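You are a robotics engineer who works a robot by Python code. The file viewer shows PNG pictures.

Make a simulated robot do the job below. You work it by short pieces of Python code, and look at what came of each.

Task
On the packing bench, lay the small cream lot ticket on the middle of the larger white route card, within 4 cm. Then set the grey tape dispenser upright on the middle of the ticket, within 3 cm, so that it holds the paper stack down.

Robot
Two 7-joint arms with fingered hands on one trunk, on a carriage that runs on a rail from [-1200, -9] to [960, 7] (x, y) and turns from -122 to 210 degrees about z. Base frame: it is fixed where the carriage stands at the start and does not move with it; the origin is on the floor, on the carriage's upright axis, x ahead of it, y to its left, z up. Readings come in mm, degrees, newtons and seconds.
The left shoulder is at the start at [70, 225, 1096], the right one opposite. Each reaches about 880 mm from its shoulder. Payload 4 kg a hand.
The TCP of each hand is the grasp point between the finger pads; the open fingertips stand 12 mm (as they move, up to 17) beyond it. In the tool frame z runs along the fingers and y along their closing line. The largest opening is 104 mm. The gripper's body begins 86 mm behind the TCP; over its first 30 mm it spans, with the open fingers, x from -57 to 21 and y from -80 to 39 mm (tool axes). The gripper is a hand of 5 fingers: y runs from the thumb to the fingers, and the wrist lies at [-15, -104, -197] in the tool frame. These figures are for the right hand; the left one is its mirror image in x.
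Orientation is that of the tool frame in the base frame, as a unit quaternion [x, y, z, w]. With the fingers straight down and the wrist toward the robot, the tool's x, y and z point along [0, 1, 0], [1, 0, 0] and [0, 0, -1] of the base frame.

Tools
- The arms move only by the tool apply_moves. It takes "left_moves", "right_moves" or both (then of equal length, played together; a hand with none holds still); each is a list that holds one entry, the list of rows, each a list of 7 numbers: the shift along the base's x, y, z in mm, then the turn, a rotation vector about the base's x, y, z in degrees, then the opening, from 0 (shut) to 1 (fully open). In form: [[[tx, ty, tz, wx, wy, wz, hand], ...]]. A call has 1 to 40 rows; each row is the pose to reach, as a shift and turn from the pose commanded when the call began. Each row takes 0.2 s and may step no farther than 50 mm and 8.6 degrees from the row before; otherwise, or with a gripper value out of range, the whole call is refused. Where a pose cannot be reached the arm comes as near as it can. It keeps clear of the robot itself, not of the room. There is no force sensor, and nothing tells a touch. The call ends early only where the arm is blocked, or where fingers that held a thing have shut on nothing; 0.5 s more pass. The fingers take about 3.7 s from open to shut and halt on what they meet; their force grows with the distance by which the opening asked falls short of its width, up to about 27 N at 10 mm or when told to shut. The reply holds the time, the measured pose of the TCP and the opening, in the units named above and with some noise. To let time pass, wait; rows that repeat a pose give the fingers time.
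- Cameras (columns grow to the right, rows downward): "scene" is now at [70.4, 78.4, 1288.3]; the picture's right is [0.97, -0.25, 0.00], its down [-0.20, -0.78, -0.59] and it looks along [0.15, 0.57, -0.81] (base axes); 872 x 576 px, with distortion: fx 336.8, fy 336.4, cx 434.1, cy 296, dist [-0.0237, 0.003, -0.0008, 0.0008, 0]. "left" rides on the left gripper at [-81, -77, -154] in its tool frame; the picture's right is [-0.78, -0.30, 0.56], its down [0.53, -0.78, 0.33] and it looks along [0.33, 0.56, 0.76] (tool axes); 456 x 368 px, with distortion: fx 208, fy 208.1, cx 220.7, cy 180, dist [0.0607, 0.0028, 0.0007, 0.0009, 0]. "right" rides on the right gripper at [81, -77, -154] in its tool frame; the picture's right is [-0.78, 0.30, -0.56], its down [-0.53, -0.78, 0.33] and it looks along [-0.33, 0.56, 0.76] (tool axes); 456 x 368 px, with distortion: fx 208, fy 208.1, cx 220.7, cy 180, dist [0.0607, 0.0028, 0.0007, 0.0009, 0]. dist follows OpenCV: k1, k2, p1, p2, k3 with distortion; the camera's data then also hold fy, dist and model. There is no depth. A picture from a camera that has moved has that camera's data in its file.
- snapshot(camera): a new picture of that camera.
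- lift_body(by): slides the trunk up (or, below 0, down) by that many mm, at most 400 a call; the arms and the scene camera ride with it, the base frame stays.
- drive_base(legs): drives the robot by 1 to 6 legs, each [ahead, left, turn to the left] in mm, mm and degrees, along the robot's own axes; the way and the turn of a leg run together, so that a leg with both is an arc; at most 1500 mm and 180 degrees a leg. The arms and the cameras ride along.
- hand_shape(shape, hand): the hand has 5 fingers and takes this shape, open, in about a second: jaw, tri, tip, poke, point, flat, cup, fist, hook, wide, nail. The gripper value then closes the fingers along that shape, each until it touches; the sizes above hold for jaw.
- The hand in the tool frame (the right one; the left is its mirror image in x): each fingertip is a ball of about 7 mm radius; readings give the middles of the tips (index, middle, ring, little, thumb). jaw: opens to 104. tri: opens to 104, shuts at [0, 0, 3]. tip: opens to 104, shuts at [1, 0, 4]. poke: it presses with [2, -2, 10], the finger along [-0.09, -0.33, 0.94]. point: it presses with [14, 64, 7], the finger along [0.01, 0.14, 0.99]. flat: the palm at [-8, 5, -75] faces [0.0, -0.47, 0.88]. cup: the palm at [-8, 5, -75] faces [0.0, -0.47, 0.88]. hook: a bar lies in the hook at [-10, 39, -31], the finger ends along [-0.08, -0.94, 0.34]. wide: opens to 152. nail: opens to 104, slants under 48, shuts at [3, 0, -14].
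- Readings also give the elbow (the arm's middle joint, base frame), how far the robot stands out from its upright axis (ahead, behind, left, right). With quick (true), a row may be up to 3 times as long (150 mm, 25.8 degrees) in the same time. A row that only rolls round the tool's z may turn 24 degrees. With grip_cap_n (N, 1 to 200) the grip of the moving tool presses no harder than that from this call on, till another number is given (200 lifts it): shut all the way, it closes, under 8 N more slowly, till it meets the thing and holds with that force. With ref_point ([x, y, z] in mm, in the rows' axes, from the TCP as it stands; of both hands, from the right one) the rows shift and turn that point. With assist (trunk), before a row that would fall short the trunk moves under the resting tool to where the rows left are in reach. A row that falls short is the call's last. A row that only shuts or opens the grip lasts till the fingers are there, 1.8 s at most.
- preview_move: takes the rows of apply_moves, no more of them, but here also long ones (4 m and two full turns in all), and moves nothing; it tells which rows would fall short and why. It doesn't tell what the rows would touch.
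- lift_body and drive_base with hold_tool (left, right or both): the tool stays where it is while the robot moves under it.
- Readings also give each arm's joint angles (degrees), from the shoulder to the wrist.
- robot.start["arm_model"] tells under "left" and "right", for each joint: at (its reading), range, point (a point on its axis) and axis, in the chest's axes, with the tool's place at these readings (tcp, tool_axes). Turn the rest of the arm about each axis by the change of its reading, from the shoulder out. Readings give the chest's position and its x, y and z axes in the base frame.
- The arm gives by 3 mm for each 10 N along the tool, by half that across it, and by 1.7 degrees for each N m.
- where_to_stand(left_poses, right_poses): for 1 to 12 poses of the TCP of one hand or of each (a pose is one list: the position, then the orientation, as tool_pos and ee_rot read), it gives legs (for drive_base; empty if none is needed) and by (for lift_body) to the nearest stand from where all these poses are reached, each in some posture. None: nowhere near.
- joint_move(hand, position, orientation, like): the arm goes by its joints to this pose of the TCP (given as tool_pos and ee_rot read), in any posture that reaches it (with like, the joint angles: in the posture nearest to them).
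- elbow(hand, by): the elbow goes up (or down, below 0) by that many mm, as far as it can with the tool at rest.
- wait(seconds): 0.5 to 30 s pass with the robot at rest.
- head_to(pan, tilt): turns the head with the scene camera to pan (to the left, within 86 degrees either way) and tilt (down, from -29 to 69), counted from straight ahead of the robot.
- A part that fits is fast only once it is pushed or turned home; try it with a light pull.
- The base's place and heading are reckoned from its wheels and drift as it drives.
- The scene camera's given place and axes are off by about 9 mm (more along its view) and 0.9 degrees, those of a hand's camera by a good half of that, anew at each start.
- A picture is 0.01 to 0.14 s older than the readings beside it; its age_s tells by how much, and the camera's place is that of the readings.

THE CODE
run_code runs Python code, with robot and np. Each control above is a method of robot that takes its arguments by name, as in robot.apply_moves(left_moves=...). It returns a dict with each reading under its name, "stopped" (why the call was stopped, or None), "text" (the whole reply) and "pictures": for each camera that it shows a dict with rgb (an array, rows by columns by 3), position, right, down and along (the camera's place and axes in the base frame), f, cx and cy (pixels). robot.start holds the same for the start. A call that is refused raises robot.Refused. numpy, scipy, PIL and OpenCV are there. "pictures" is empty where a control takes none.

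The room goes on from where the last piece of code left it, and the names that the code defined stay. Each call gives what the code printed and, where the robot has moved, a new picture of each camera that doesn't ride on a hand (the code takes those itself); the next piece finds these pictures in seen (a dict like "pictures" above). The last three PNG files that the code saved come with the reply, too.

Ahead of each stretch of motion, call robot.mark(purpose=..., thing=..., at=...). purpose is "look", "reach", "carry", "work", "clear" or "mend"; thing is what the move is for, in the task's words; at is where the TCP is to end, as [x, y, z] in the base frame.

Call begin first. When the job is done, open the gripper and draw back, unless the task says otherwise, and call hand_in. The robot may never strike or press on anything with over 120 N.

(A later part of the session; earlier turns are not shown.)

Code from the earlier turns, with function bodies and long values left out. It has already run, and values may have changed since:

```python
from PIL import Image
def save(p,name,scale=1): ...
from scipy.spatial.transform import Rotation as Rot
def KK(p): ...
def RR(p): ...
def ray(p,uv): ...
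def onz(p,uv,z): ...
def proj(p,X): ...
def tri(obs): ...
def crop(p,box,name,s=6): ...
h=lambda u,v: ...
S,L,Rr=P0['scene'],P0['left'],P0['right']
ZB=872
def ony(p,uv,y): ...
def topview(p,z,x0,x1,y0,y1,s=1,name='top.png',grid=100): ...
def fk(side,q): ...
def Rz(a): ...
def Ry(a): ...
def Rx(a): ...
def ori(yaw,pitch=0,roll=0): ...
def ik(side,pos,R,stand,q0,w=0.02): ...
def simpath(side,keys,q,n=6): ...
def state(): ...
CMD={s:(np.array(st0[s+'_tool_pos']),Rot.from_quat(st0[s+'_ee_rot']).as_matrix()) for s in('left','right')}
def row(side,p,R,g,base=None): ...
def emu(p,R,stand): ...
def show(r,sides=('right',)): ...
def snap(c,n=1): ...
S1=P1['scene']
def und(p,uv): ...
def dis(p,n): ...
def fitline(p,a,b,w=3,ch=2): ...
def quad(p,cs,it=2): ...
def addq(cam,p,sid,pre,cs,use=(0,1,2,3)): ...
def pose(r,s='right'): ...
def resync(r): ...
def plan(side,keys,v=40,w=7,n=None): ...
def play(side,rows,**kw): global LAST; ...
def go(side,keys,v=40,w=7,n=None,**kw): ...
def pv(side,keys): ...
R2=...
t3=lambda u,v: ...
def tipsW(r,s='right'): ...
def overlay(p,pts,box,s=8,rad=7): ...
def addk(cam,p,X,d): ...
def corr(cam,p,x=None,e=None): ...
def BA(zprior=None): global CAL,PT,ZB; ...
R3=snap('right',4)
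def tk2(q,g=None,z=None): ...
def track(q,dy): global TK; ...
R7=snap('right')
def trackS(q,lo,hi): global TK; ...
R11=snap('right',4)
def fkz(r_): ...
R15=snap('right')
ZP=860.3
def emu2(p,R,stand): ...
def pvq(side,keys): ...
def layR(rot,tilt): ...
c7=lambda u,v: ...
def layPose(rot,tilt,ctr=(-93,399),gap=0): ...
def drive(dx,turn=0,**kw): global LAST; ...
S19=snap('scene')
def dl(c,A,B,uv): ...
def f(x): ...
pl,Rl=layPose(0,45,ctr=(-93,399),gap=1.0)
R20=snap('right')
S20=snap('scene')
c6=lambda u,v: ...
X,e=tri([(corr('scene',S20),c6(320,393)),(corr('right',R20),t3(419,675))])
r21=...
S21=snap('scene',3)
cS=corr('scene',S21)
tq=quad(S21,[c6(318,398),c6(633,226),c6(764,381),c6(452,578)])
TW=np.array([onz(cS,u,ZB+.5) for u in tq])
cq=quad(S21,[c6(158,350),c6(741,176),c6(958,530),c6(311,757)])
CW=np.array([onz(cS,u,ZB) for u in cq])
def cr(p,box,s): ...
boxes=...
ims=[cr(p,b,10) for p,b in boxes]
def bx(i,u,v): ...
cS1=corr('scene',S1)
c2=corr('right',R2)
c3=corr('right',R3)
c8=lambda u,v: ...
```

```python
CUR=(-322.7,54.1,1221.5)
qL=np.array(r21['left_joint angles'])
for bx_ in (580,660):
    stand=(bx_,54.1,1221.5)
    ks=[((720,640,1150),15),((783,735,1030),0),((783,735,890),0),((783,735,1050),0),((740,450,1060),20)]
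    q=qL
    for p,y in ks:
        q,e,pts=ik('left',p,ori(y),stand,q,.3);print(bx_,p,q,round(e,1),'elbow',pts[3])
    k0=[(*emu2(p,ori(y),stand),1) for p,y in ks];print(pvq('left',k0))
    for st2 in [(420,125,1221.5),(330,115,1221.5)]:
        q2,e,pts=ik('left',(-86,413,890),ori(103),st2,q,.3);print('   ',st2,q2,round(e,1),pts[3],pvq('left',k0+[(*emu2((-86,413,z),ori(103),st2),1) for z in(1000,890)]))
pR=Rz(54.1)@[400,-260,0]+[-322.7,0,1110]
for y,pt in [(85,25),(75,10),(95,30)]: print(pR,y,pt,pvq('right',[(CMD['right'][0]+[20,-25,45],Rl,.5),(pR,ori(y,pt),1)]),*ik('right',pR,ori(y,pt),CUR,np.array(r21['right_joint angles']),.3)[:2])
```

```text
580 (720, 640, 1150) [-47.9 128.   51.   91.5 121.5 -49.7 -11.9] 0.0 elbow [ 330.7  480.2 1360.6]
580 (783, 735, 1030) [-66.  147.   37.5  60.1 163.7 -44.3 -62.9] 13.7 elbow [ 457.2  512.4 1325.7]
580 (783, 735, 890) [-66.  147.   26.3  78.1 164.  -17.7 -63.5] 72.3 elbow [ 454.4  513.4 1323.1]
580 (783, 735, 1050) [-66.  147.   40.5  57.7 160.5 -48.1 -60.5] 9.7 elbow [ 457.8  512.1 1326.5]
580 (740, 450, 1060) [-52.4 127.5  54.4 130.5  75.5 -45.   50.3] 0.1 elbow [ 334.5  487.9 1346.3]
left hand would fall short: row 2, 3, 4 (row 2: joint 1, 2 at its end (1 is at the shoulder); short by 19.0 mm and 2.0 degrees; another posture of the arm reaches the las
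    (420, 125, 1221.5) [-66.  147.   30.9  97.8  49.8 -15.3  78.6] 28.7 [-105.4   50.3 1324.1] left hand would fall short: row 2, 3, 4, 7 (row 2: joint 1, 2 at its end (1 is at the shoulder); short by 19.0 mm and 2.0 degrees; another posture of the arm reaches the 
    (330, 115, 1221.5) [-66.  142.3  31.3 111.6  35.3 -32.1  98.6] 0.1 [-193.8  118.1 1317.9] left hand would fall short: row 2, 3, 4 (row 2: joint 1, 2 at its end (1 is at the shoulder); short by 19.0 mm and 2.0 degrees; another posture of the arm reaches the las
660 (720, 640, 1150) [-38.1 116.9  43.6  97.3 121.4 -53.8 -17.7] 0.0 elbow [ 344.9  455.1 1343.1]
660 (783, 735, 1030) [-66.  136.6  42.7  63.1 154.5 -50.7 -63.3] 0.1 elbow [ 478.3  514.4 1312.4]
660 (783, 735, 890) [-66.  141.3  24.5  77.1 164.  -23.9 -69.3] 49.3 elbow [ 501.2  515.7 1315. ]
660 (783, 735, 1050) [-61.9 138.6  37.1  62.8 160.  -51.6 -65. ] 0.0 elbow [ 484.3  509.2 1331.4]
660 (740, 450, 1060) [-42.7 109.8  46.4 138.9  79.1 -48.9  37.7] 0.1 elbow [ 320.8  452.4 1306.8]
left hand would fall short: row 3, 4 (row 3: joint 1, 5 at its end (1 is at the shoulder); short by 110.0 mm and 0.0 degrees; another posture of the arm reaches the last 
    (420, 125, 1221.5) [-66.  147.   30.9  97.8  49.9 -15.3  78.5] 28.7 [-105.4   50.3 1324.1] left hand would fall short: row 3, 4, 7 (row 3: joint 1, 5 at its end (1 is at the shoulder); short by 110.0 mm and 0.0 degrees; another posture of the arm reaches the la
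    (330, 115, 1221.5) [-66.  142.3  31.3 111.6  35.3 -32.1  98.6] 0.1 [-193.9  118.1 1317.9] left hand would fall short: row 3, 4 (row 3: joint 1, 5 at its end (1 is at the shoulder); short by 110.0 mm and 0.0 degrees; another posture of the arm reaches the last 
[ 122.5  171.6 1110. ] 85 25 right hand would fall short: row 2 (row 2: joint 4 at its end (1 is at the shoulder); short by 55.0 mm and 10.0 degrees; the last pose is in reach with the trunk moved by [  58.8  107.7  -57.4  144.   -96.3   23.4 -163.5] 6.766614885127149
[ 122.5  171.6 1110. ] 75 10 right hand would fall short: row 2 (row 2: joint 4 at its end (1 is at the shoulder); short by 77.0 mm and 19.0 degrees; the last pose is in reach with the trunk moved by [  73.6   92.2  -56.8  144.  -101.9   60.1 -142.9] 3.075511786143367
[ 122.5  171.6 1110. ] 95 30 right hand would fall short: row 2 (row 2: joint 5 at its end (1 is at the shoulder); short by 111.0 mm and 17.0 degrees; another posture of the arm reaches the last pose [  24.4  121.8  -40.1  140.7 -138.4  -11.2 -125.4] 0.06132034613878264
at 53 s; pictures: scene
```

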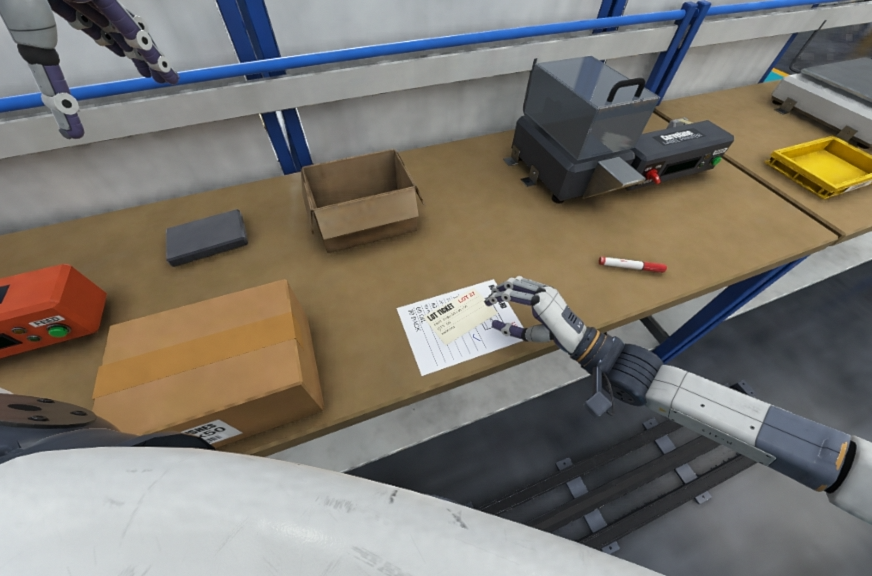

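```python
for bx_ in (600,660):
    stand=(bx_,54.1,1221.5)
    ks=[((bx_-60,555,1170),48),((720,640,1090),20),((783,735,1030),0),((783,735,890),0),((783,735,1030),0),((bx_+60,470,1040),30)]
    q=qL
    for p,y in ks:
        q,e,pts=ik('left',p,ori(y),stand,q,.3);print(bx_,p,q,round(e,1),'elbow',pts[3])
    k0=[(*emu2(p,ori(y),stand),1) for p,y in ks];print(pvq('left',k0))
    for st2 in [(300,90,1221.5),(200,90,1221.5),(50,85,1221.5)]:
        q2,e,pts=ik('left',(-86,413,890),ori(103),st2,q,.3);print('   ',st2,q2,round(e,1),pts[3],pvq('left',k0+[(*emu2((-86,413,z),ori(103),st2),1) for z in(960,890)]))
for c_,z in [((490,-250),1000),((500,-200),1020)]:
  pR=Rz(54.1)@[*c_,0]+[-322.7,0,z]
  for y,pt in [(85,25),(75,10),(95,30)]: print(pR,y,pt,pvq('right',[(CMD['right'][0]+[20,-25,35],Rl,.5),(pR,ori(y,pt),1)]),*ik('right',pR,ori(y,pt),CUR,np.array(r21['right_joint angles']),.3)[:2])
```

```text
600 (540, 555, 1170) [ 11.7  84.3  22.5 126.7  87.3 -88.8  29.4] 0.0 elbow [ 197.8  406.4 1199.8]
600 (720, 640, 1090) [ 53.8  44.  -22.7  98.2  67.  -92.9  -3.8] 0.0 elbow [ 396.4  496.1 1088.9]
600 (783, 735, 1030) [ 66.5  29.7 -29.3  55.5  69.7 -87.  -45. ] 0.0 elbow [ 494.5  511.2 1118.1]
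600 (783, 735, 890) [ 56.   27.4 -29.8  48.8  69.5 -74.3 -54.8] 0.0 elbow [ 493.8  488.9 1064.6]
600 (783, 735, 1030) [ 66.9  30.3 -30.7  55.4  70.9 -86.4 -44.7] 0.0 elbow [ 492.1  512.1 1120.2]
600 (660, 470, 1040) [  25.1   46.3   -6.7  140.    58.8 -101.8   24.1] 0.1 elbow [ 330.2  427.7 1015.8]
every row is in reach
    (300, 90, 1221.5) [-15.1  38.   16.5 130.6  29.1 -82.3  25.1] 0.0 [-138.9   19.6  961.2] every row is in reach
    (200, 90, 1221.5) [ -5.2  41.9  -8.3 137.3  17.3 -89.6  45.2] 0.0 [-250.    66.7  965.8] every row is in reach
    (50, 85, 1221.5) [  10.1   29.7  -36.6  138.4   -1.7 -108.1   59.2] 0.0 [-319.6  171.6  927.8] left hand would fall short: row 7 (row 7: joint 4 at its end (1 is at the shoulder); short by 66.0 mm and 28.0 degrees; another posture of the arm reaches the last pose; 
660 (600, 555, 1170) [ 11.7  84.3  22.5 126.7  87.3 -88.8  29.4] 0.0 elbow [ 257.8  406.4 1199.8]
660 (720, 640, 1090) [ 47.3  52.4 -16.4 102.3  73.4 -92.2  -6.5] 0.0 elbow [ 402.5  481.3 1091.8]
660 (783, 735, 1030) [ 61.7  37.3 -26.5  63.   73.7 -89.6 -45.3] 0.0 elbow [ 505.   508.9 1106.5]
660 (783, 735, 890) [ 50.3  34.9 -27.2  57.1  73.2 -76.6 -55.2] 0.0 elbow [ 501.9  484.6 1053.7]
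660 (783, 735, 1030) [ 62.2  38.1 -28.3  63.   75.2 -88.7 -45.1] 0.0 elbow [ 501.5  509.9 1109.7]
660 (720, 470, 1040) [ 25.6  49.   -8.3 140.   59.8 -99.4  25.6] 0.1 elbow [ 380.1  431.3 1026.8]
every row is in reach
    (300, 90, 1221.5) [-15.9  40.   15.8 130.6  29.7 -81.3  27.1] 0.0 [-147.7   18.3  969.1] every row is in reach
    (200, 90, 1221.5) [ -4.6  44.5  -9.9 137.3  18.1 -88.8  47.8] 0.0 [-260.9   69.9  975.8] every row is in reach
    (50, 85, 1221.5) [  11.3   31.1  -38.   138.4   -0.6 -108.1   61.1] 0.0 [-326.   177.3  932.8] left hand would fall short: row 7 (row 7: joint 4 at its end (1 is at the shoulder); short by 66.0 mm and 28.0 degrees; another posture of the arm reaches the last pose; 
[ 167.1  250.3 1000. ] 85 25 every row is in reach [  58.8   85.7  -75.8  129.9 -139.7   21.3 -138.1] 0.0349573318604749
[ 167.1  250.3 1000. ] 75 10 every row is in reach [  69.3   77.9  -76.9  130.5 -128.1   49.  -136.5] 0.03742144845226247
[ 167.1  250.3 1000. ] 95 30 every row is in reach [ 124.5   84.4 -147.   124.8 -108.7    2.7 -172. ] 2.3664362461327313
[ 132.5  287.7 1020. ] 85 25 every row is in reach [  61.8   77.5  -73.7  132.4 -143.    32.7 -132.2] 0.04328311779146235
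[ 132.5  287.7 1020. ] 75 10 every row is in reach [  75.5   68.8  -79.1  131.  -130.    57.5 -129.4] 0.042648745073949244
[ 132.5  287.7 1020. ] 95 30 every row is in reach [  66.8   80.3  -81.8  127.7 -127.9   15.4 -152.2] 0.040764976123856746
at 53 s; pictures: scene
```

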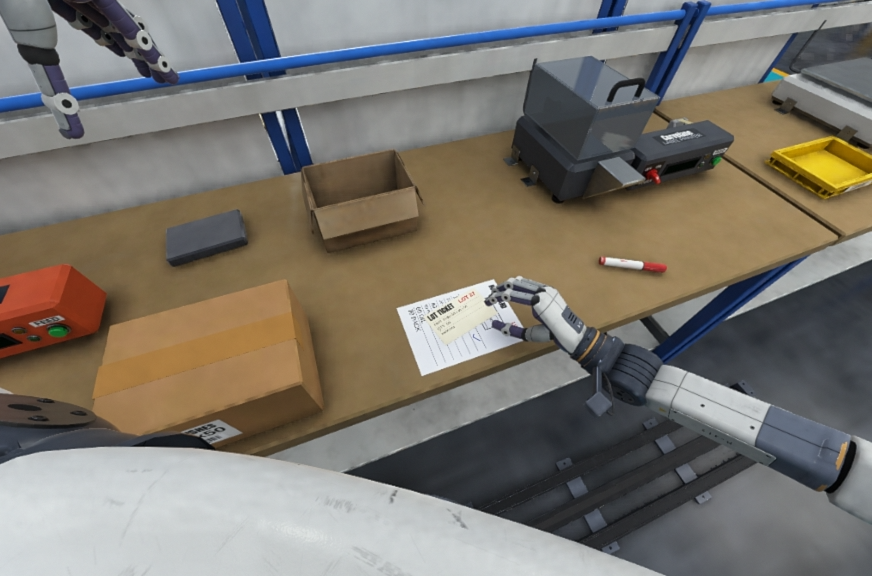

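```python
pR=Rz(54.1)@[480,-265,0]+[-322.7,0,990];keys=[(CMD['right'][0]+[25,-22,30],Rl,.45),(pR,ori(82,22),1)]
assert pv('right',keys)
robot.mark(purpose='clear',thing='lot ticket',at=pR.round().tolist())
r22=go('right',keys,v=36,w=7)
if r22['stopped'] is None:
    robot.mark(purpose='reach',thing='tape dispenser',at=[783,735,890])
    r23=drive(700+322.7)
    S23=snap('scene',3);L23=snap('left');save(S23,'a.png',2);save(L23,'b.png',3)
    u=proj(corr('scene',S23),[783,735,900])[0].astype(int);B23=(u[0]-60,u[1]-55,u[0]+60,u[1]+55);print(B23);crop(S23,B23,'c.png',10)
```

```text
every row is in reach
right fingertips at the last pose, as now bent (base frame): [[169.0, 256.0, 994.0], [186.0, 254.0, 995.0], [202.0, 251.0, 997.0], [216.0, 246.0, 1010.0], [169.0, 213.0, 978.0]]
Traceback (most recent call last):
  File "code44", line 5, in <module>
    r22=go('right',keys,v=36,w=7)
  File "code11", line 25, in go
    def go(side,keys,v=40,w=7,n=None,**kw): return play(side,plan(side,keys,v,w,n),**kw)
                                                   ~~~~^^^^^^^^^^^^^^^^^^^^^^^^^^^^^^^^^
  File "code11", line 17, in play
    r=robot.apply_moves(**{side+'_moves':[rows]},**kw);LAST=r
Refused: row 8 steps farther than a row can; nothing moved
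at 53 s; pictures: scene
```

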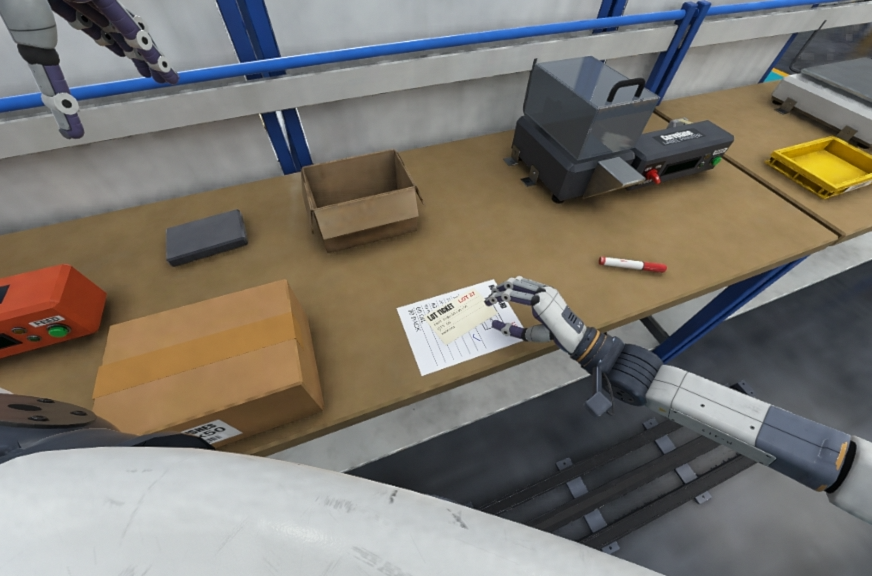

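```python
def rows_ok(rows):
    A=np.vstack([np.zeros(7),rows]);Rs=Rot.from_rotvec(np.radians(A[:,3:6]))
    return np.linalg.norm(np.diff(A[:,:3],axis=0),axis=1).max()<48 and np.degrees((Rs[1:]*Rs[:-1].inv()).magnitude()).max()<8.3
def go(side,keys,v=40,w=7,n=None,**kw):
    rows=plan(side,keys,v,w,n)
    while not rows_ok(rows): rows=plan(side,keys,v,w,len(rows)+1)
    return play(side,rows,**kw)
Re=ori(82,22);keys=[(CMD['right'][0]+[28,-22,30],Rot.from_rotvec(Rot.from_matrix(Re@Rl.T).as_rotvec()*.12).as_matrix()@Rl,.42),(pR,Re,1)]
robot.mark(purpose='clear',thing='lot ticket',at=pR.round().tolist())
r22=go('right',keys,v=36,w=7)
if r22['stopped'] is None:
    robot.mark(purpose='reach',thing='tape dispenser',at=[783,735,890])
    r23=drive(700+322.7)
    S23=snap('scene',3);L23=snap('left');save(S23,'a.png',2);save(L23,'b.png',3)
    u=proj(corr('scene',S23),[783,735,900])[0].astype(int);B23=(u[0]-60,u[1]-55,u[0]+60,u[1]+55);print(B23);crop(S23,B23,'c.png',10)
```

```text
t 56.0 stopped None base [-322.7, -2.9, 54.1] chest [-321.9, -1.9, 1222.8]
right [171.5, 233.2, 989.0] [0.07, 0.979, 0.193, 0.011] w 98.3 q [25.1, 86.4, -42.5, 131.3, -139.7, 25.5, -138.0] elbow [196.5, -253.4, 1196.7]
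  tips [[6.5, 58.4, 3.0], [-10.3, 59.0, 4.1], [-28.2, 59.9, -0.4], [-42.9, 57.1, -19.4], [-0.2, -59.3, 1.7]]
  off cmd [-1.9 -0.2 -1. ] [ 0.3  0.3 -0.1] rows 11
  ! right joints allow a turn about the tool's z of [330.0, 0.0]
t 61.1 stopped None base [698.1, 3.9, 53.8] chest [698.1, 5.3, 1220.3]
left [594.9, 553.5, 1254.6] [0.31, 0.951, -0.001, 0.0] w 103.7 q [18.7, 91.2, 28.6, 119.8, 96.1, -98.3, 30.7] elbow [288.4, 403.6, 1241.9]
  tips [[-5.3, 58.1, 3.3], [11.6, 58.5, 4.1], [27.4, 60.2, -0.1], [42.6, 56.4, -19.2], [-0.5, -58.8, 2.1]]
right [1195.5, 239.0, 989.5] [0.072, 0.978, 0.194, 0.01] w 98.3 q [25.1, 86.4, -42.5, 131.3, -139.6, 25.3, -138.1] elbow [1211.4, -247.5, 1195.7]
  tips [[6.5, 58.4, 3.0], [-10.3, 59.0, 4.1], [-28.2, 59.9, -0.4], [-42.9, 57.1, -19.4], [-0.2, -59.3, 1.7]]
(np.int64(283), np.int64(159), np.int64(403), np.int64(269))
at 61 s; pictures: scene, a.png, b.png, c.png
```

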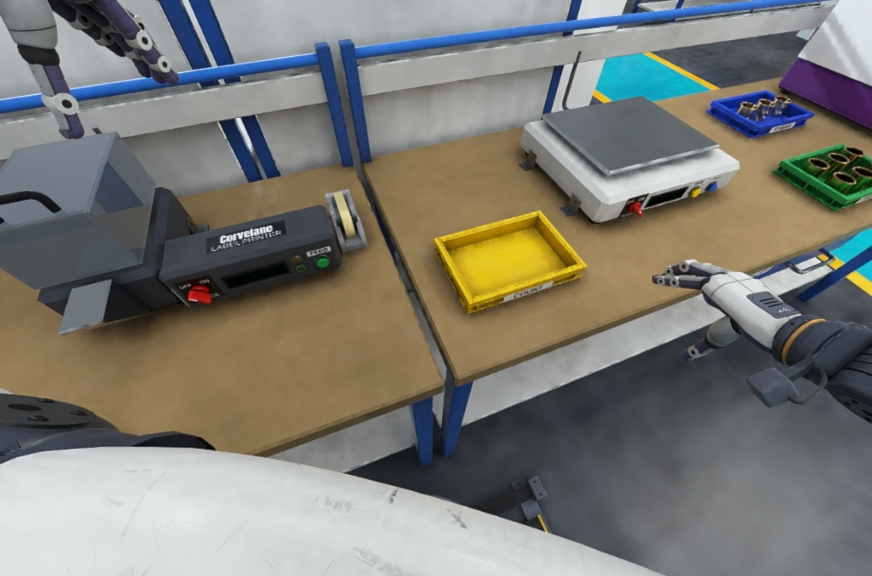

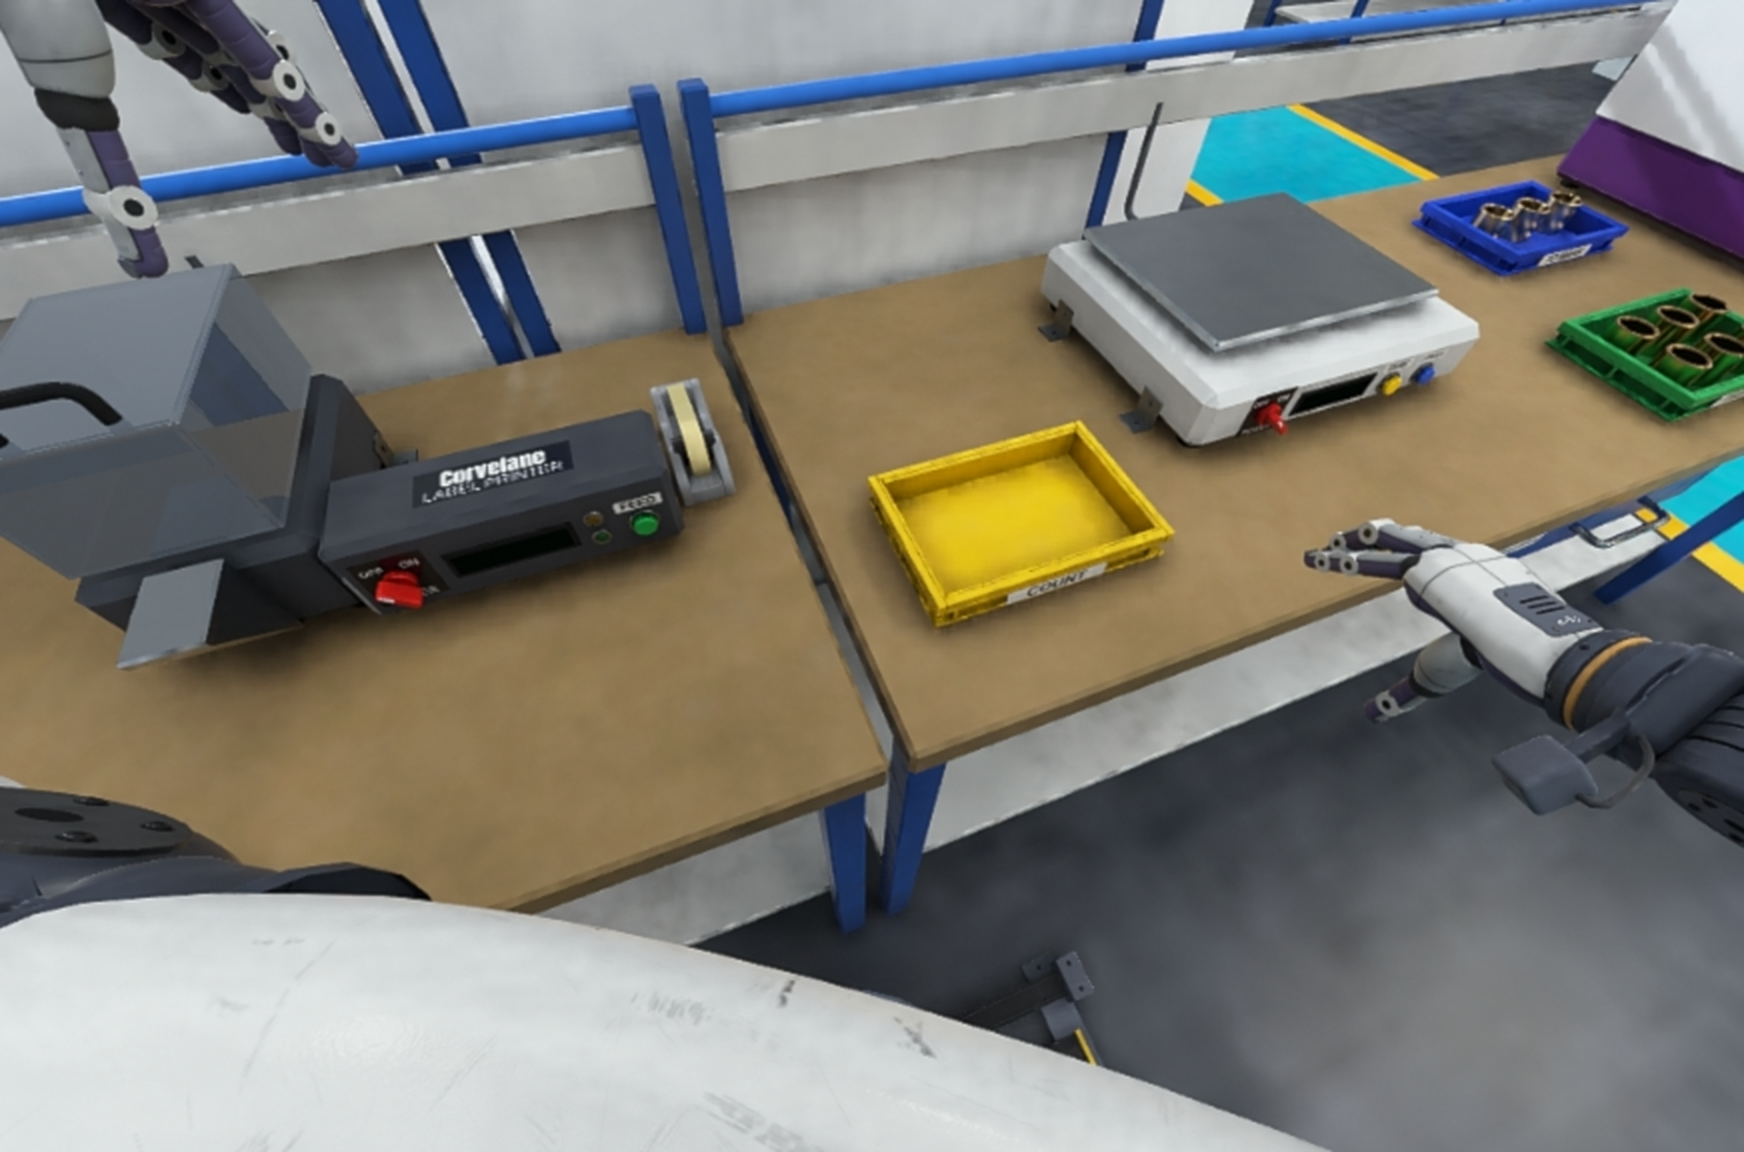

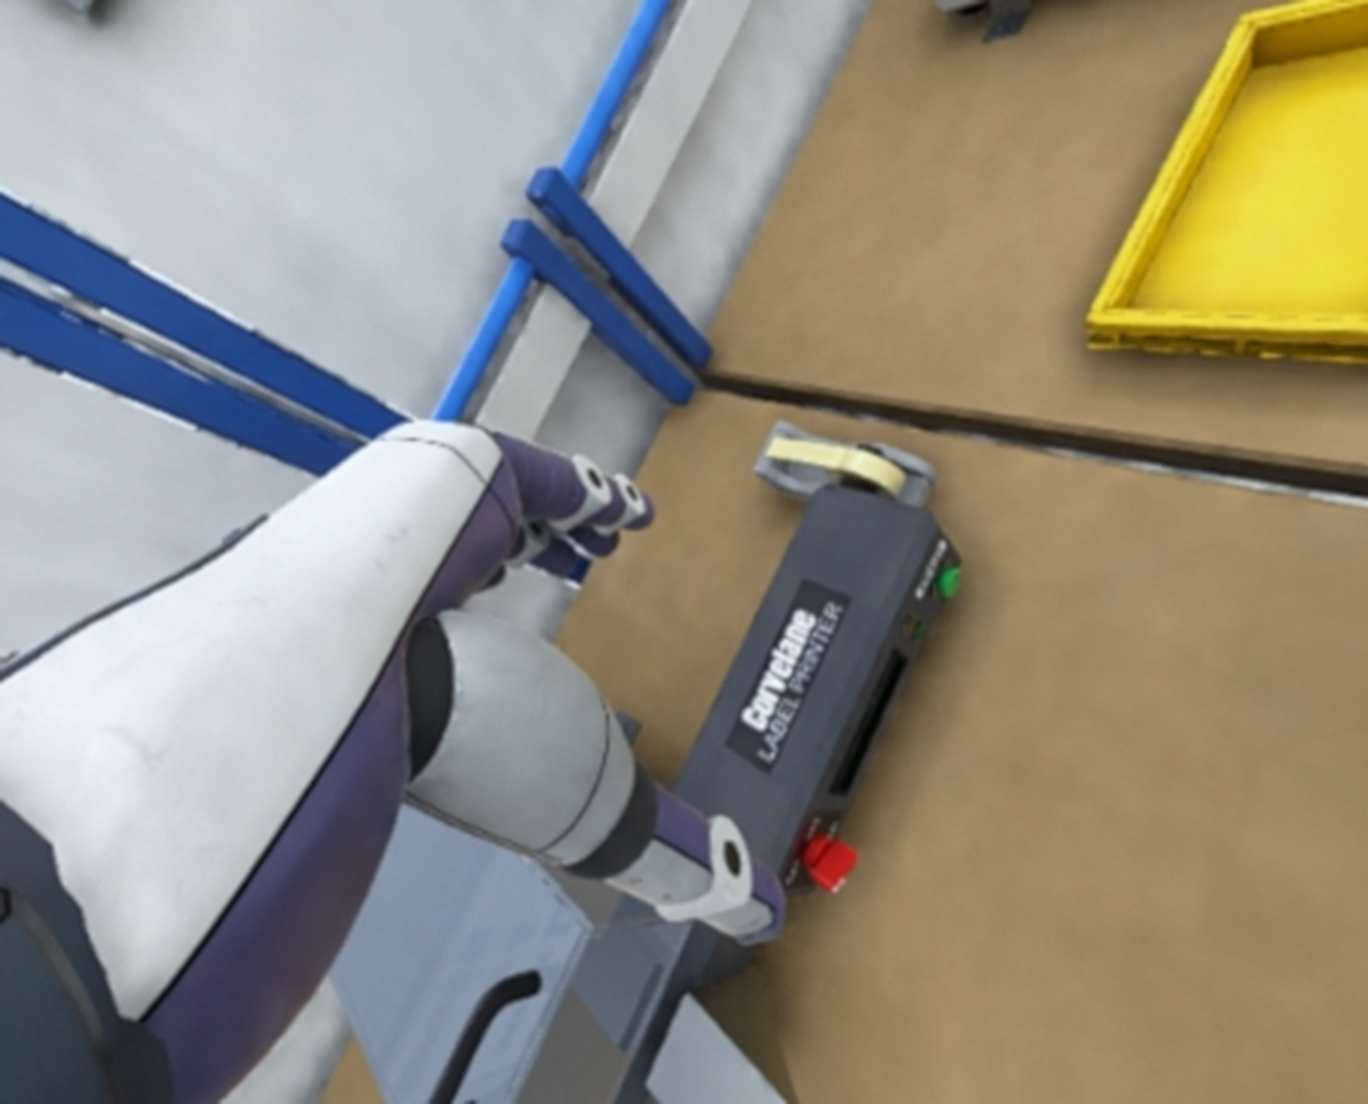

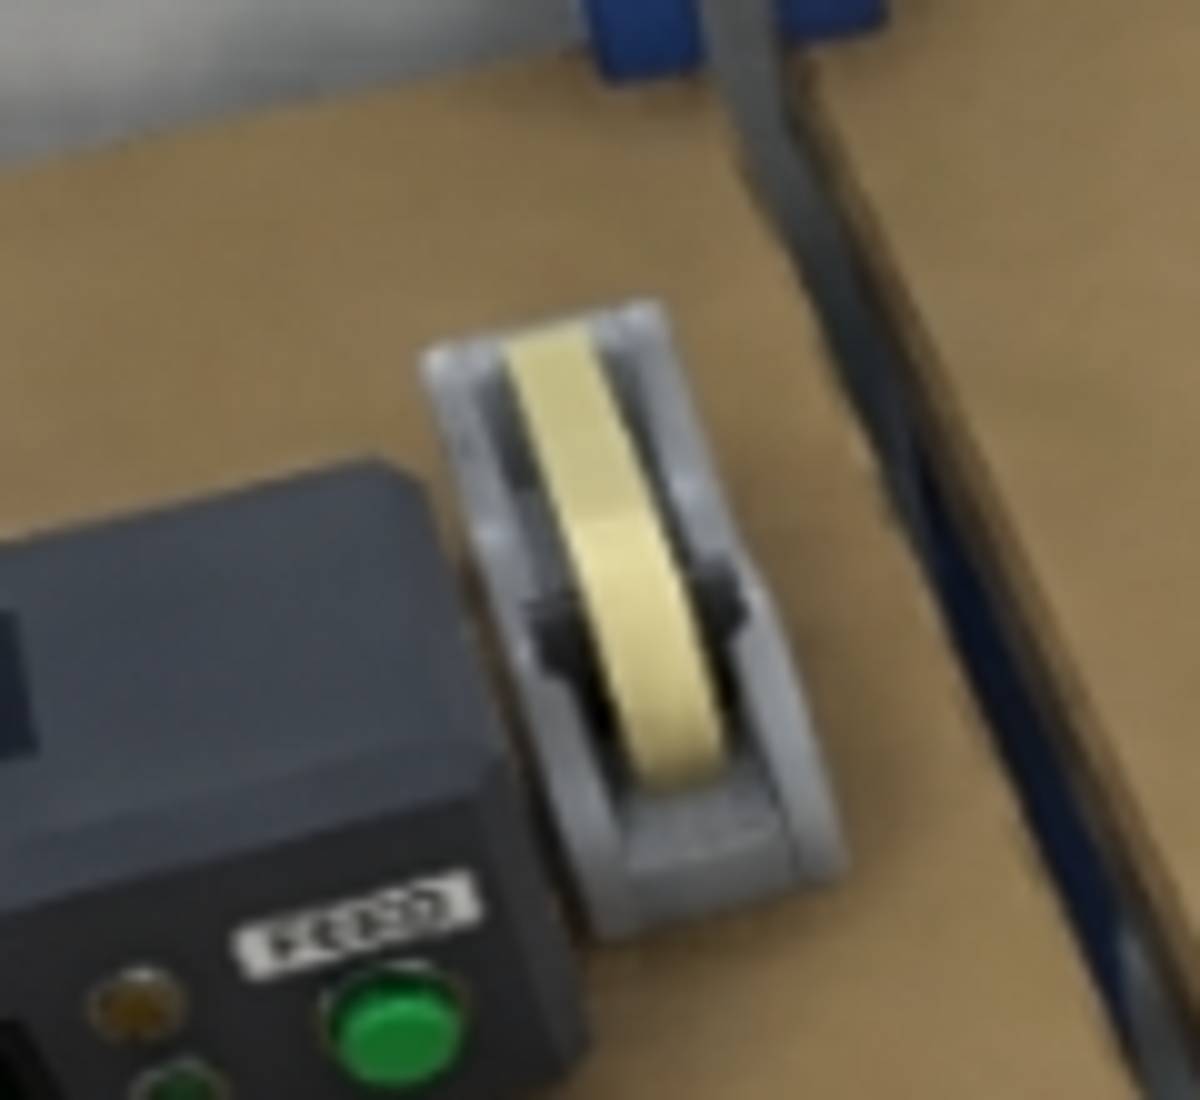

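```python
cS=corr('scene',S23);cL=corr('left',L23);c10=lambda u,v:(B23[0]+(u+.5)/10-.5,B23[1]+(v+.5)/10-.5)
print('near bottom',onz(cS,c10(597,940),ZB),onz(cS,c10(847,878),ZB))
print('far top',onz(cS,c10(420,352),917),onz(cS,c10(660,298),917))
print('far top L',tri([(cS,c10(422,354)),(cL,t3(753,468))]),'R',tri([(cS,c10(658,301)),(cL,t3(778,422))]))
print('roll start',tri([(cS,c10(605,520)),(cL,t3(851,459))]))
print('axle R',tri([(cS,c10(735,585)),(cL,t3(868,444))]))
print('box rear top',tri([(cS,c10(375,457)),(cL,t3(826,487))]),onz(cS,c10(375,457),975),onz(cS,c10(425,488),975),'front',onz(cS,c10(500,750),975))
print('bench corner',onz(cS,h(886,770),ZB-2),PT['b1'])
keys=[((625,560,1175),ori(46),1),((730,650,1085),ori(18),1),((783,735,1015),ori(0),1)]
pv('left',keys+[((783,735,885),ori(0),1)])
crop(L23,(235,125,335,205),'a.png',12)
```

```text
near bottom [756.4 660.8 861.7] [812.5 660.  861.7]
far top [755.9 801.2 917. ] [811.7 801.5 917. ]
far top L (array([756.9, 803.6, 915.3]), [0.9, 0.9]) R (array([810.7, 803.8, 914. ]), [0.8, 0.8])
roll start (array([782.5, 700.3, 939.5]), [0.7, 0.7])
axle R (array([807.5, 705.9, 911.5]), [1.3, 1.3])
box rear top (array([742.4, 688.9, 976.2]), [0.6, 0.6]) [742.8 691.  975. ] [750.5 678.2 975. ] front [750.7 600.9 975. ]
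bench corner [853.5 305.1 859.7] [852.6 308.5]
every row is in reach
left fingertips at the last pose, as now bent (base frame): [[839.0, 729.0, 882.0], [840.0, 746.0, 881.0], [841.0, 763.0, 885.0], [838.0, 778.0, 904.0], [722.0, 734.0, 883.0]]
at 61 s; pictures: scene, a.png
```

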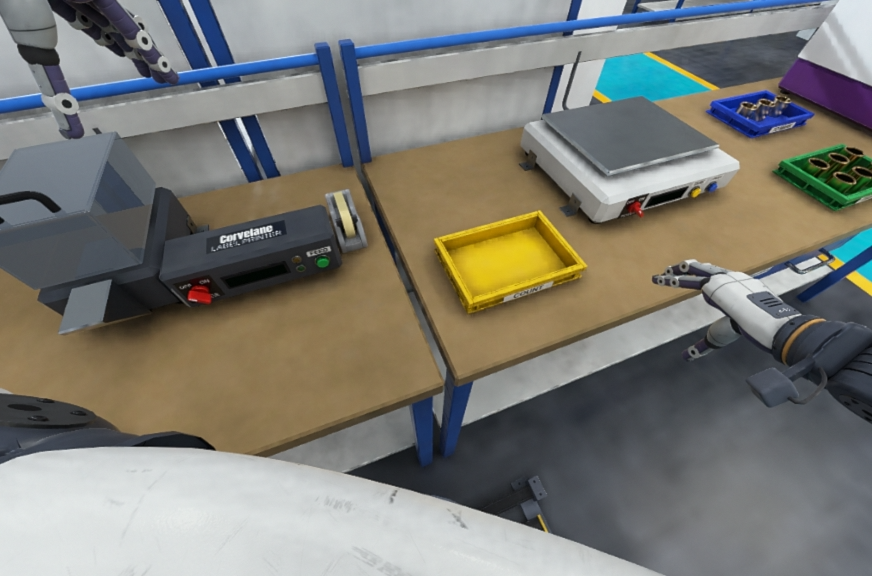

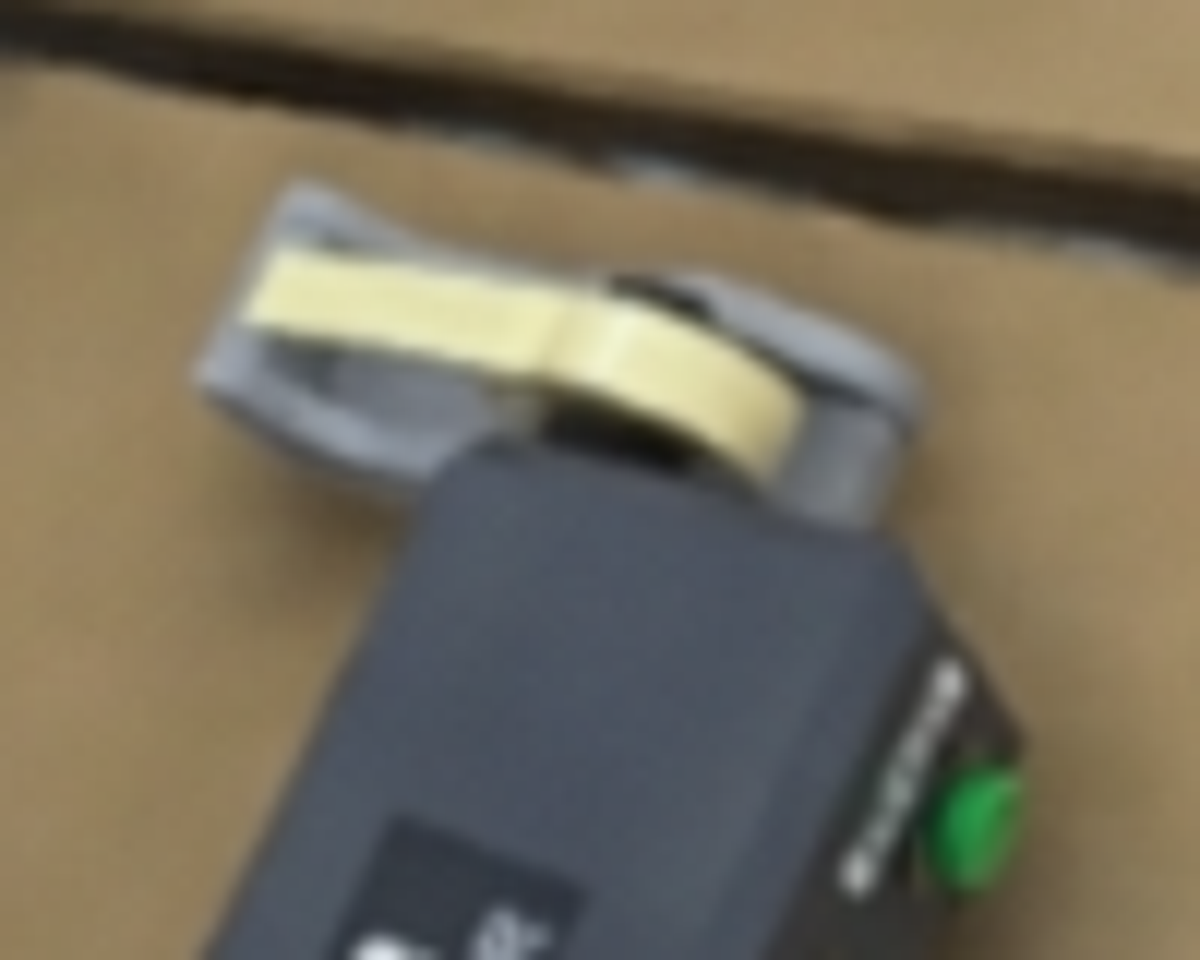

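```python
robot.mark(purpose='reach',thing='tape dispenser',at=[785,733,885])
keys=[((622,560,1178),ori(46),1),((725,650,1075),ori(18),.92),((785,734,990),ori(0),.85)]
r24=go('left',keys,v=38,w=7)
S24=snap('scene',2);L24=snap('left',2);print(tipsW(r24,'left'));save(L24,'a.png',3);crop(S24,(220,100,420,290),'b.png',6)
```

```text
t 64.1 stopped None base [697.8, 3.8, 53.8] chest [697.1, 4.7, 1222.6]
left [784.6, 734.1, 989.9] [0.706, 0.708, 0.001, 0.004] w 89.5 q [54.5, 44.4, -28.6, 68.3, 80.3, -84.1, -46.8] elbow [495.4, 502.7, 1093.1]
  tips [[-6.1, 51.2, 4.4], [11.1, 51.7, 3.6], [26.8, 51.4, -0.1], [41.2, 50.9, -15.9], [0.3, -51.0, 2.7]]
  off cmd [-0.4  0.1 -0.1] [-0.2 -0.4  0.2] rows 13
  ! left joints allow a turn about the tool's z of [50.0, -200.0]
[[ 835.8  728.1  985.9]
 [ 836.3  745.3  986.6]
 [ 835.9  761.   990.2]
 [ 835.3  775.5 1006. ]
 [ 733.6  734.2  986.8]]
at 64 s; pictures: scene, a.png, b.png
```

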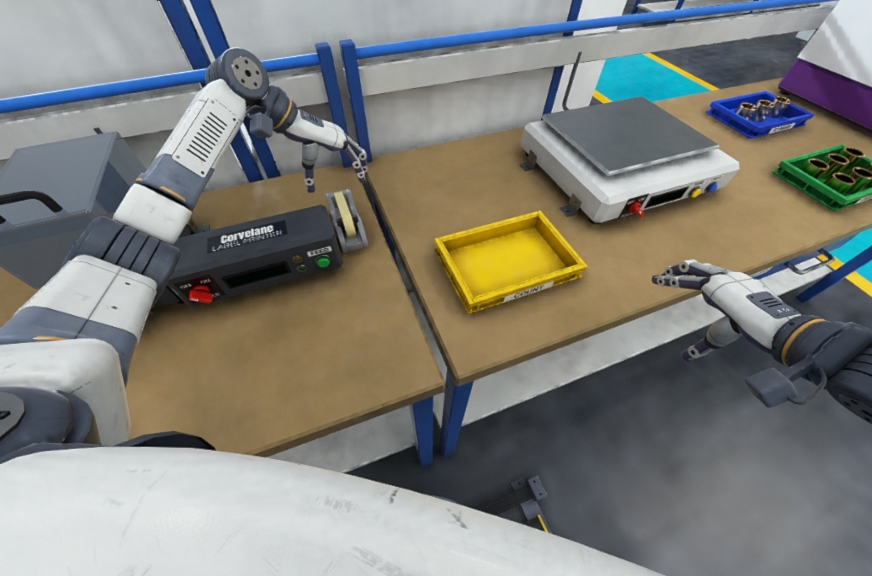

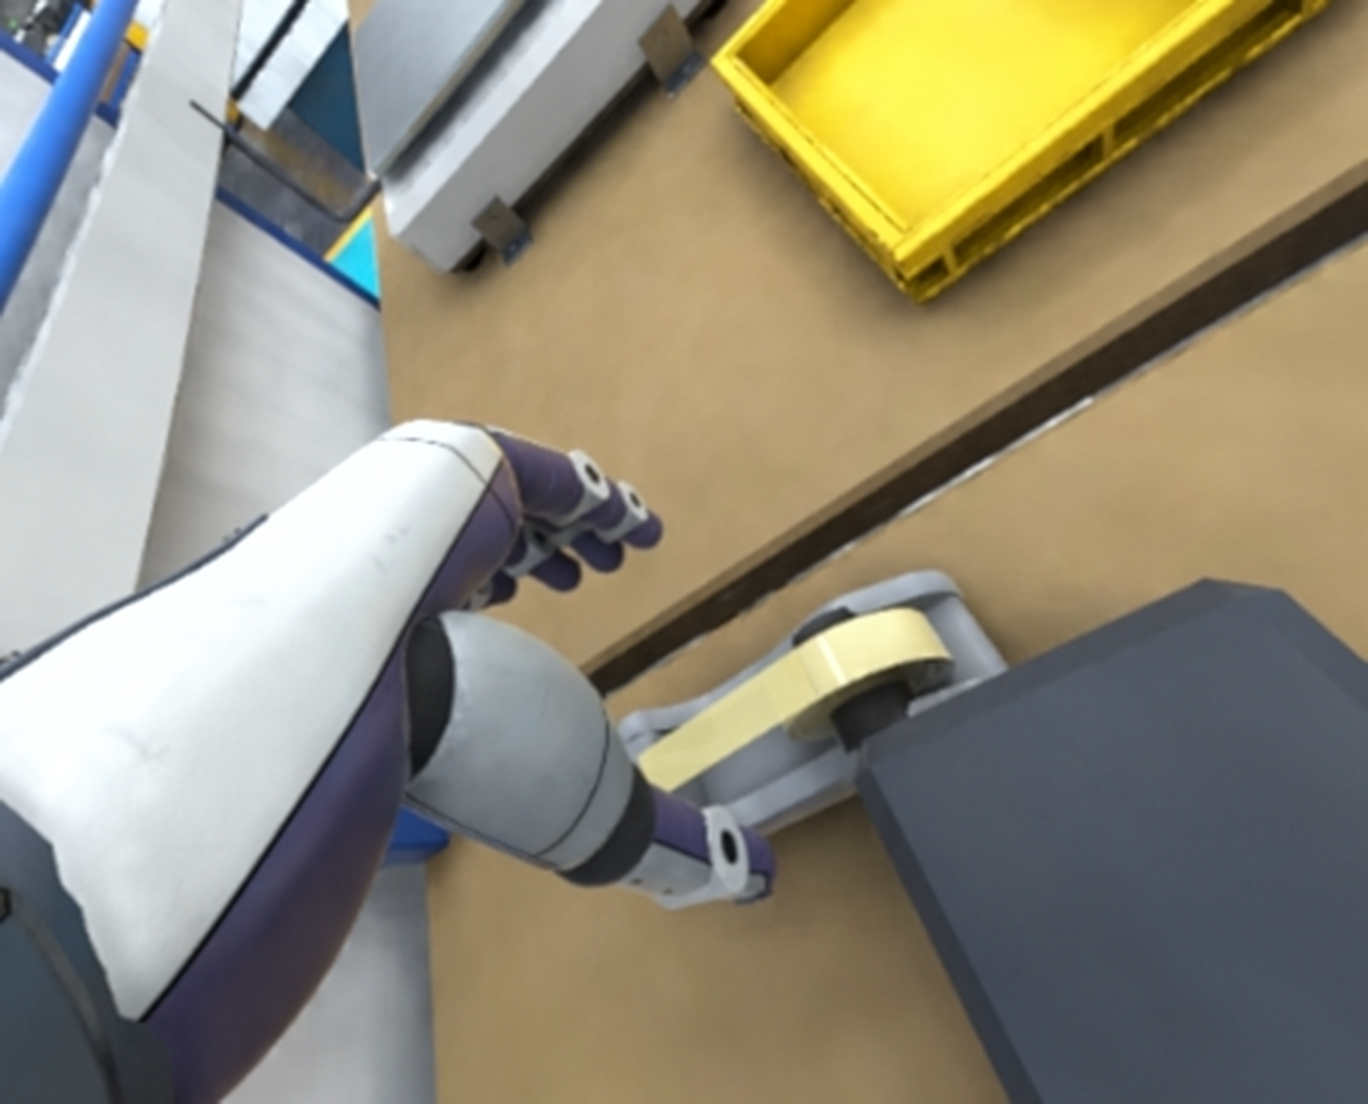

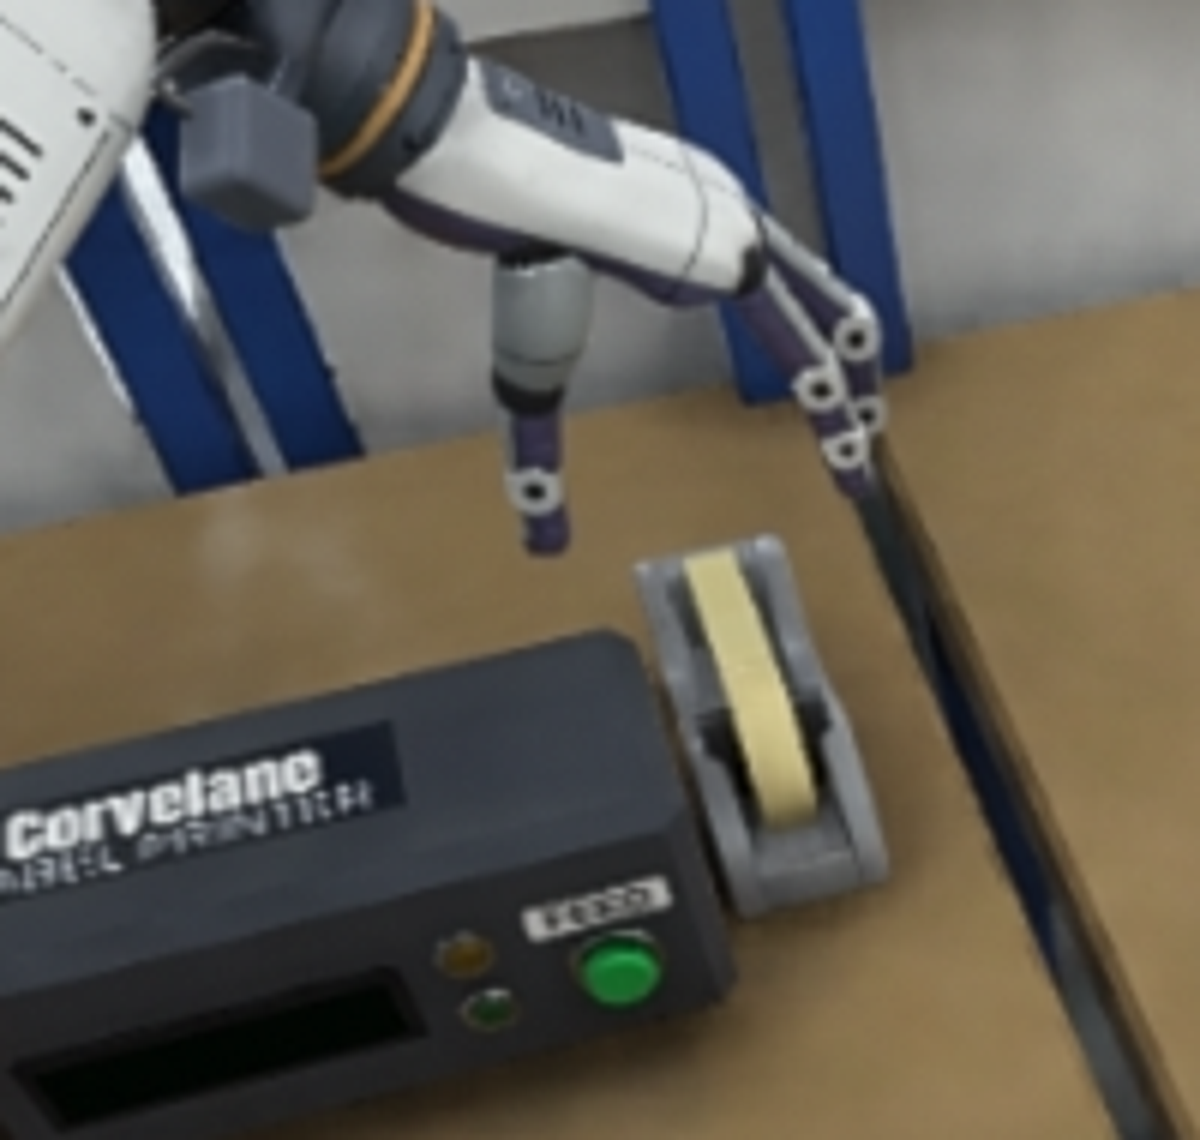

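```python
cL=corr('left',L24)
def onx(p,uv,x):
    o,d=ray(p,uv); return o+d*(x-o[0])/d[0]
print('cam',cL['position'])
print('left wall bottom',onz(cL,t3(775,834),ZP),onz(cL,t3(855,793),ZP))
print('left wall outer top',[onx(cL,t3(*u),756) for u in [(745,825),(800,795),(850,765)]])
print('left wall inner top',[onx(cL,t3(*u),765) for u in [(730,803),(790,772),(835,748)]])
print('right wall outer top',[onx(cL,t3(*u),811) for u in [(630,713),(690,700),(740,675),(785,643),(830,603),(880,582),(935,570)]])
print('box rear',[onz(cL,t3(*u),z) for u,z in [((872,770),976),((1040,1100),976),((857,790),969),((1008,1100),969),((865,738),969),((1205,578),969)]])
Image.fromarray(overlay(corr('scene',S24),tipsW(r24,'left'),(290,140,390,210),10)).save('a.png')
```

```text
cam [ 708.   653.8 1139.8]
left wall bottom [751.6 775.6 860.3] [753.1 735.1 860.3]
left wall outer top [array([756. , 777.9, 880.8]), array([756. , 747.7, 887.6]), array([756. , 721.3, 897.9])]
left wall inner top [array([765. , 778.7, 885.9]), array([765. , 747.7, 888.1]), array([765. , 725.7, 891.1])]
right wall outer top [array([811. , 798.4, 911.1]), array([811. , 778.7, 890.1]), array([811. , 752.6, 886.6]), array([811. , 725.5, 892.8]), array([811. , 698.1, 905.4]), array([811. , 678.1, 899.1]), array([811. , 659.1, 882.7])]
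box rear [array([737.4, 695.1, 976. ]), array([678.3, 694.8, 976. ]), array([736. , 702.7, 969. ]), array([678. , 702.2, 969. ]), array([746.2, 694.7, 969. ]), array([746.7, 614.5, 969. ])]
at 64 s; pictures: a.png
```

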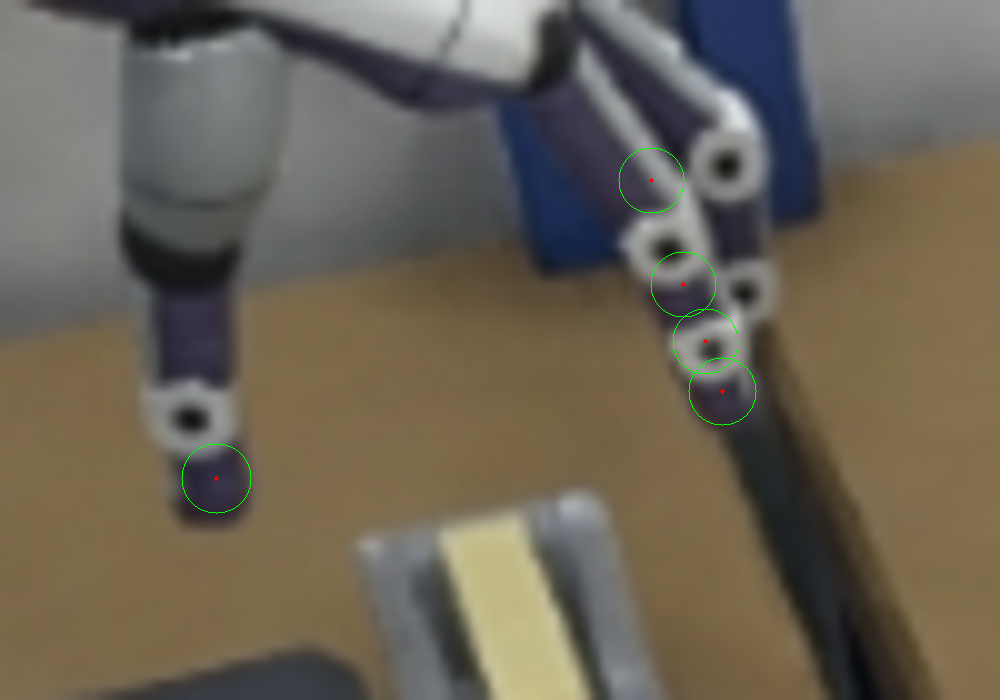

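```python
pG=np.array([784,734,879.5]);RG=ori(0)
robot.mark(purpose='reach',thing='tape dispenser',at=pG.tolist())
r25=go('left',[(pG,RG,.76)],v=22);print(tipsW(r25,'left'))
L25=snap('left');S25=snap('scene')
if r25['stopped'] is None and np.linalg.norm(pose(r25,'left')[0]-pG)<3:
    r26=play('left',[[0,0,0,0,0,0,.3]],grip_cap_n=200);print(tipsW(r26,'left'))
L26=snap('left',2);S26=snap('scene',2);save(L26,'a.png',3);crop(S26,(250,130,410,290),'b.png',7)
```

```text
t 66.2 stopped None base [697.8, 3.8, 53.8] chest [697.2, 4.7, 1222.6]
left [782.7, 734.1, 879.8] [0.706, 0.708, 0.002, 0.003] w 77.8 q [45.6, 41.3, -28.4, 62.2, 79.0, -74.5, -55.6] elbow [497.6, 482.2, 1053.3]
  tips [[-5.6, 47.2, 2.3], [10.5, 45.6, 3.6], [26.4, 47.9, 0.2], [43.1, 47.5, -14.7], [-0.2, -48.6, 2.8]]
  off cmd [-1.3  0.1  0.3] [-0.1 -0.4  0.2] rows 8
  ! left joints allow a turn about the tool's z of [40.0, -190.0]
[[829.9 728.6 877.8]
 [828.3 744.7 876.5]
 [830.5 760.6 879.9]
 [830.  777.4 894.8]
 [734.1 733.8 876.7]]
t 67.6 stopped None base [697.8, 3.8, 53.8] chest [697.5, 4.8, 1222.6]
left [783.0, 733.9, 879.8] [0.707, 0.707, 0.001, 0.002] w 47.7 q [45.7, 41.2, -28.5, 62.1, 79.0, -74.6, -55.9] elbow [499.2, 485.8, 1053.0]
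  tips [[-5.4, 34.1, 3.7], [11.0, 33.7, 5.1], [27.9, 34.1, 0.3], [43.5, 33.0, -11.8], [-0.6, -32.9, 2.9]]
  off cmd [-1.  -0.1  0.3] [-0.1 -0.2  0. ] rows 1
  ! left joints allow a turn about the tool's z of [40.0, -190.0]
[[817.1 728.5 876.3]
 [816.7 744.9 874.8]
 [817.1 761.8 879.6]
 [815.9 777.4 891.7]
 [750.1 733.3 876.8]]
at 68 s; pictures: scene, a.png, b.png
```

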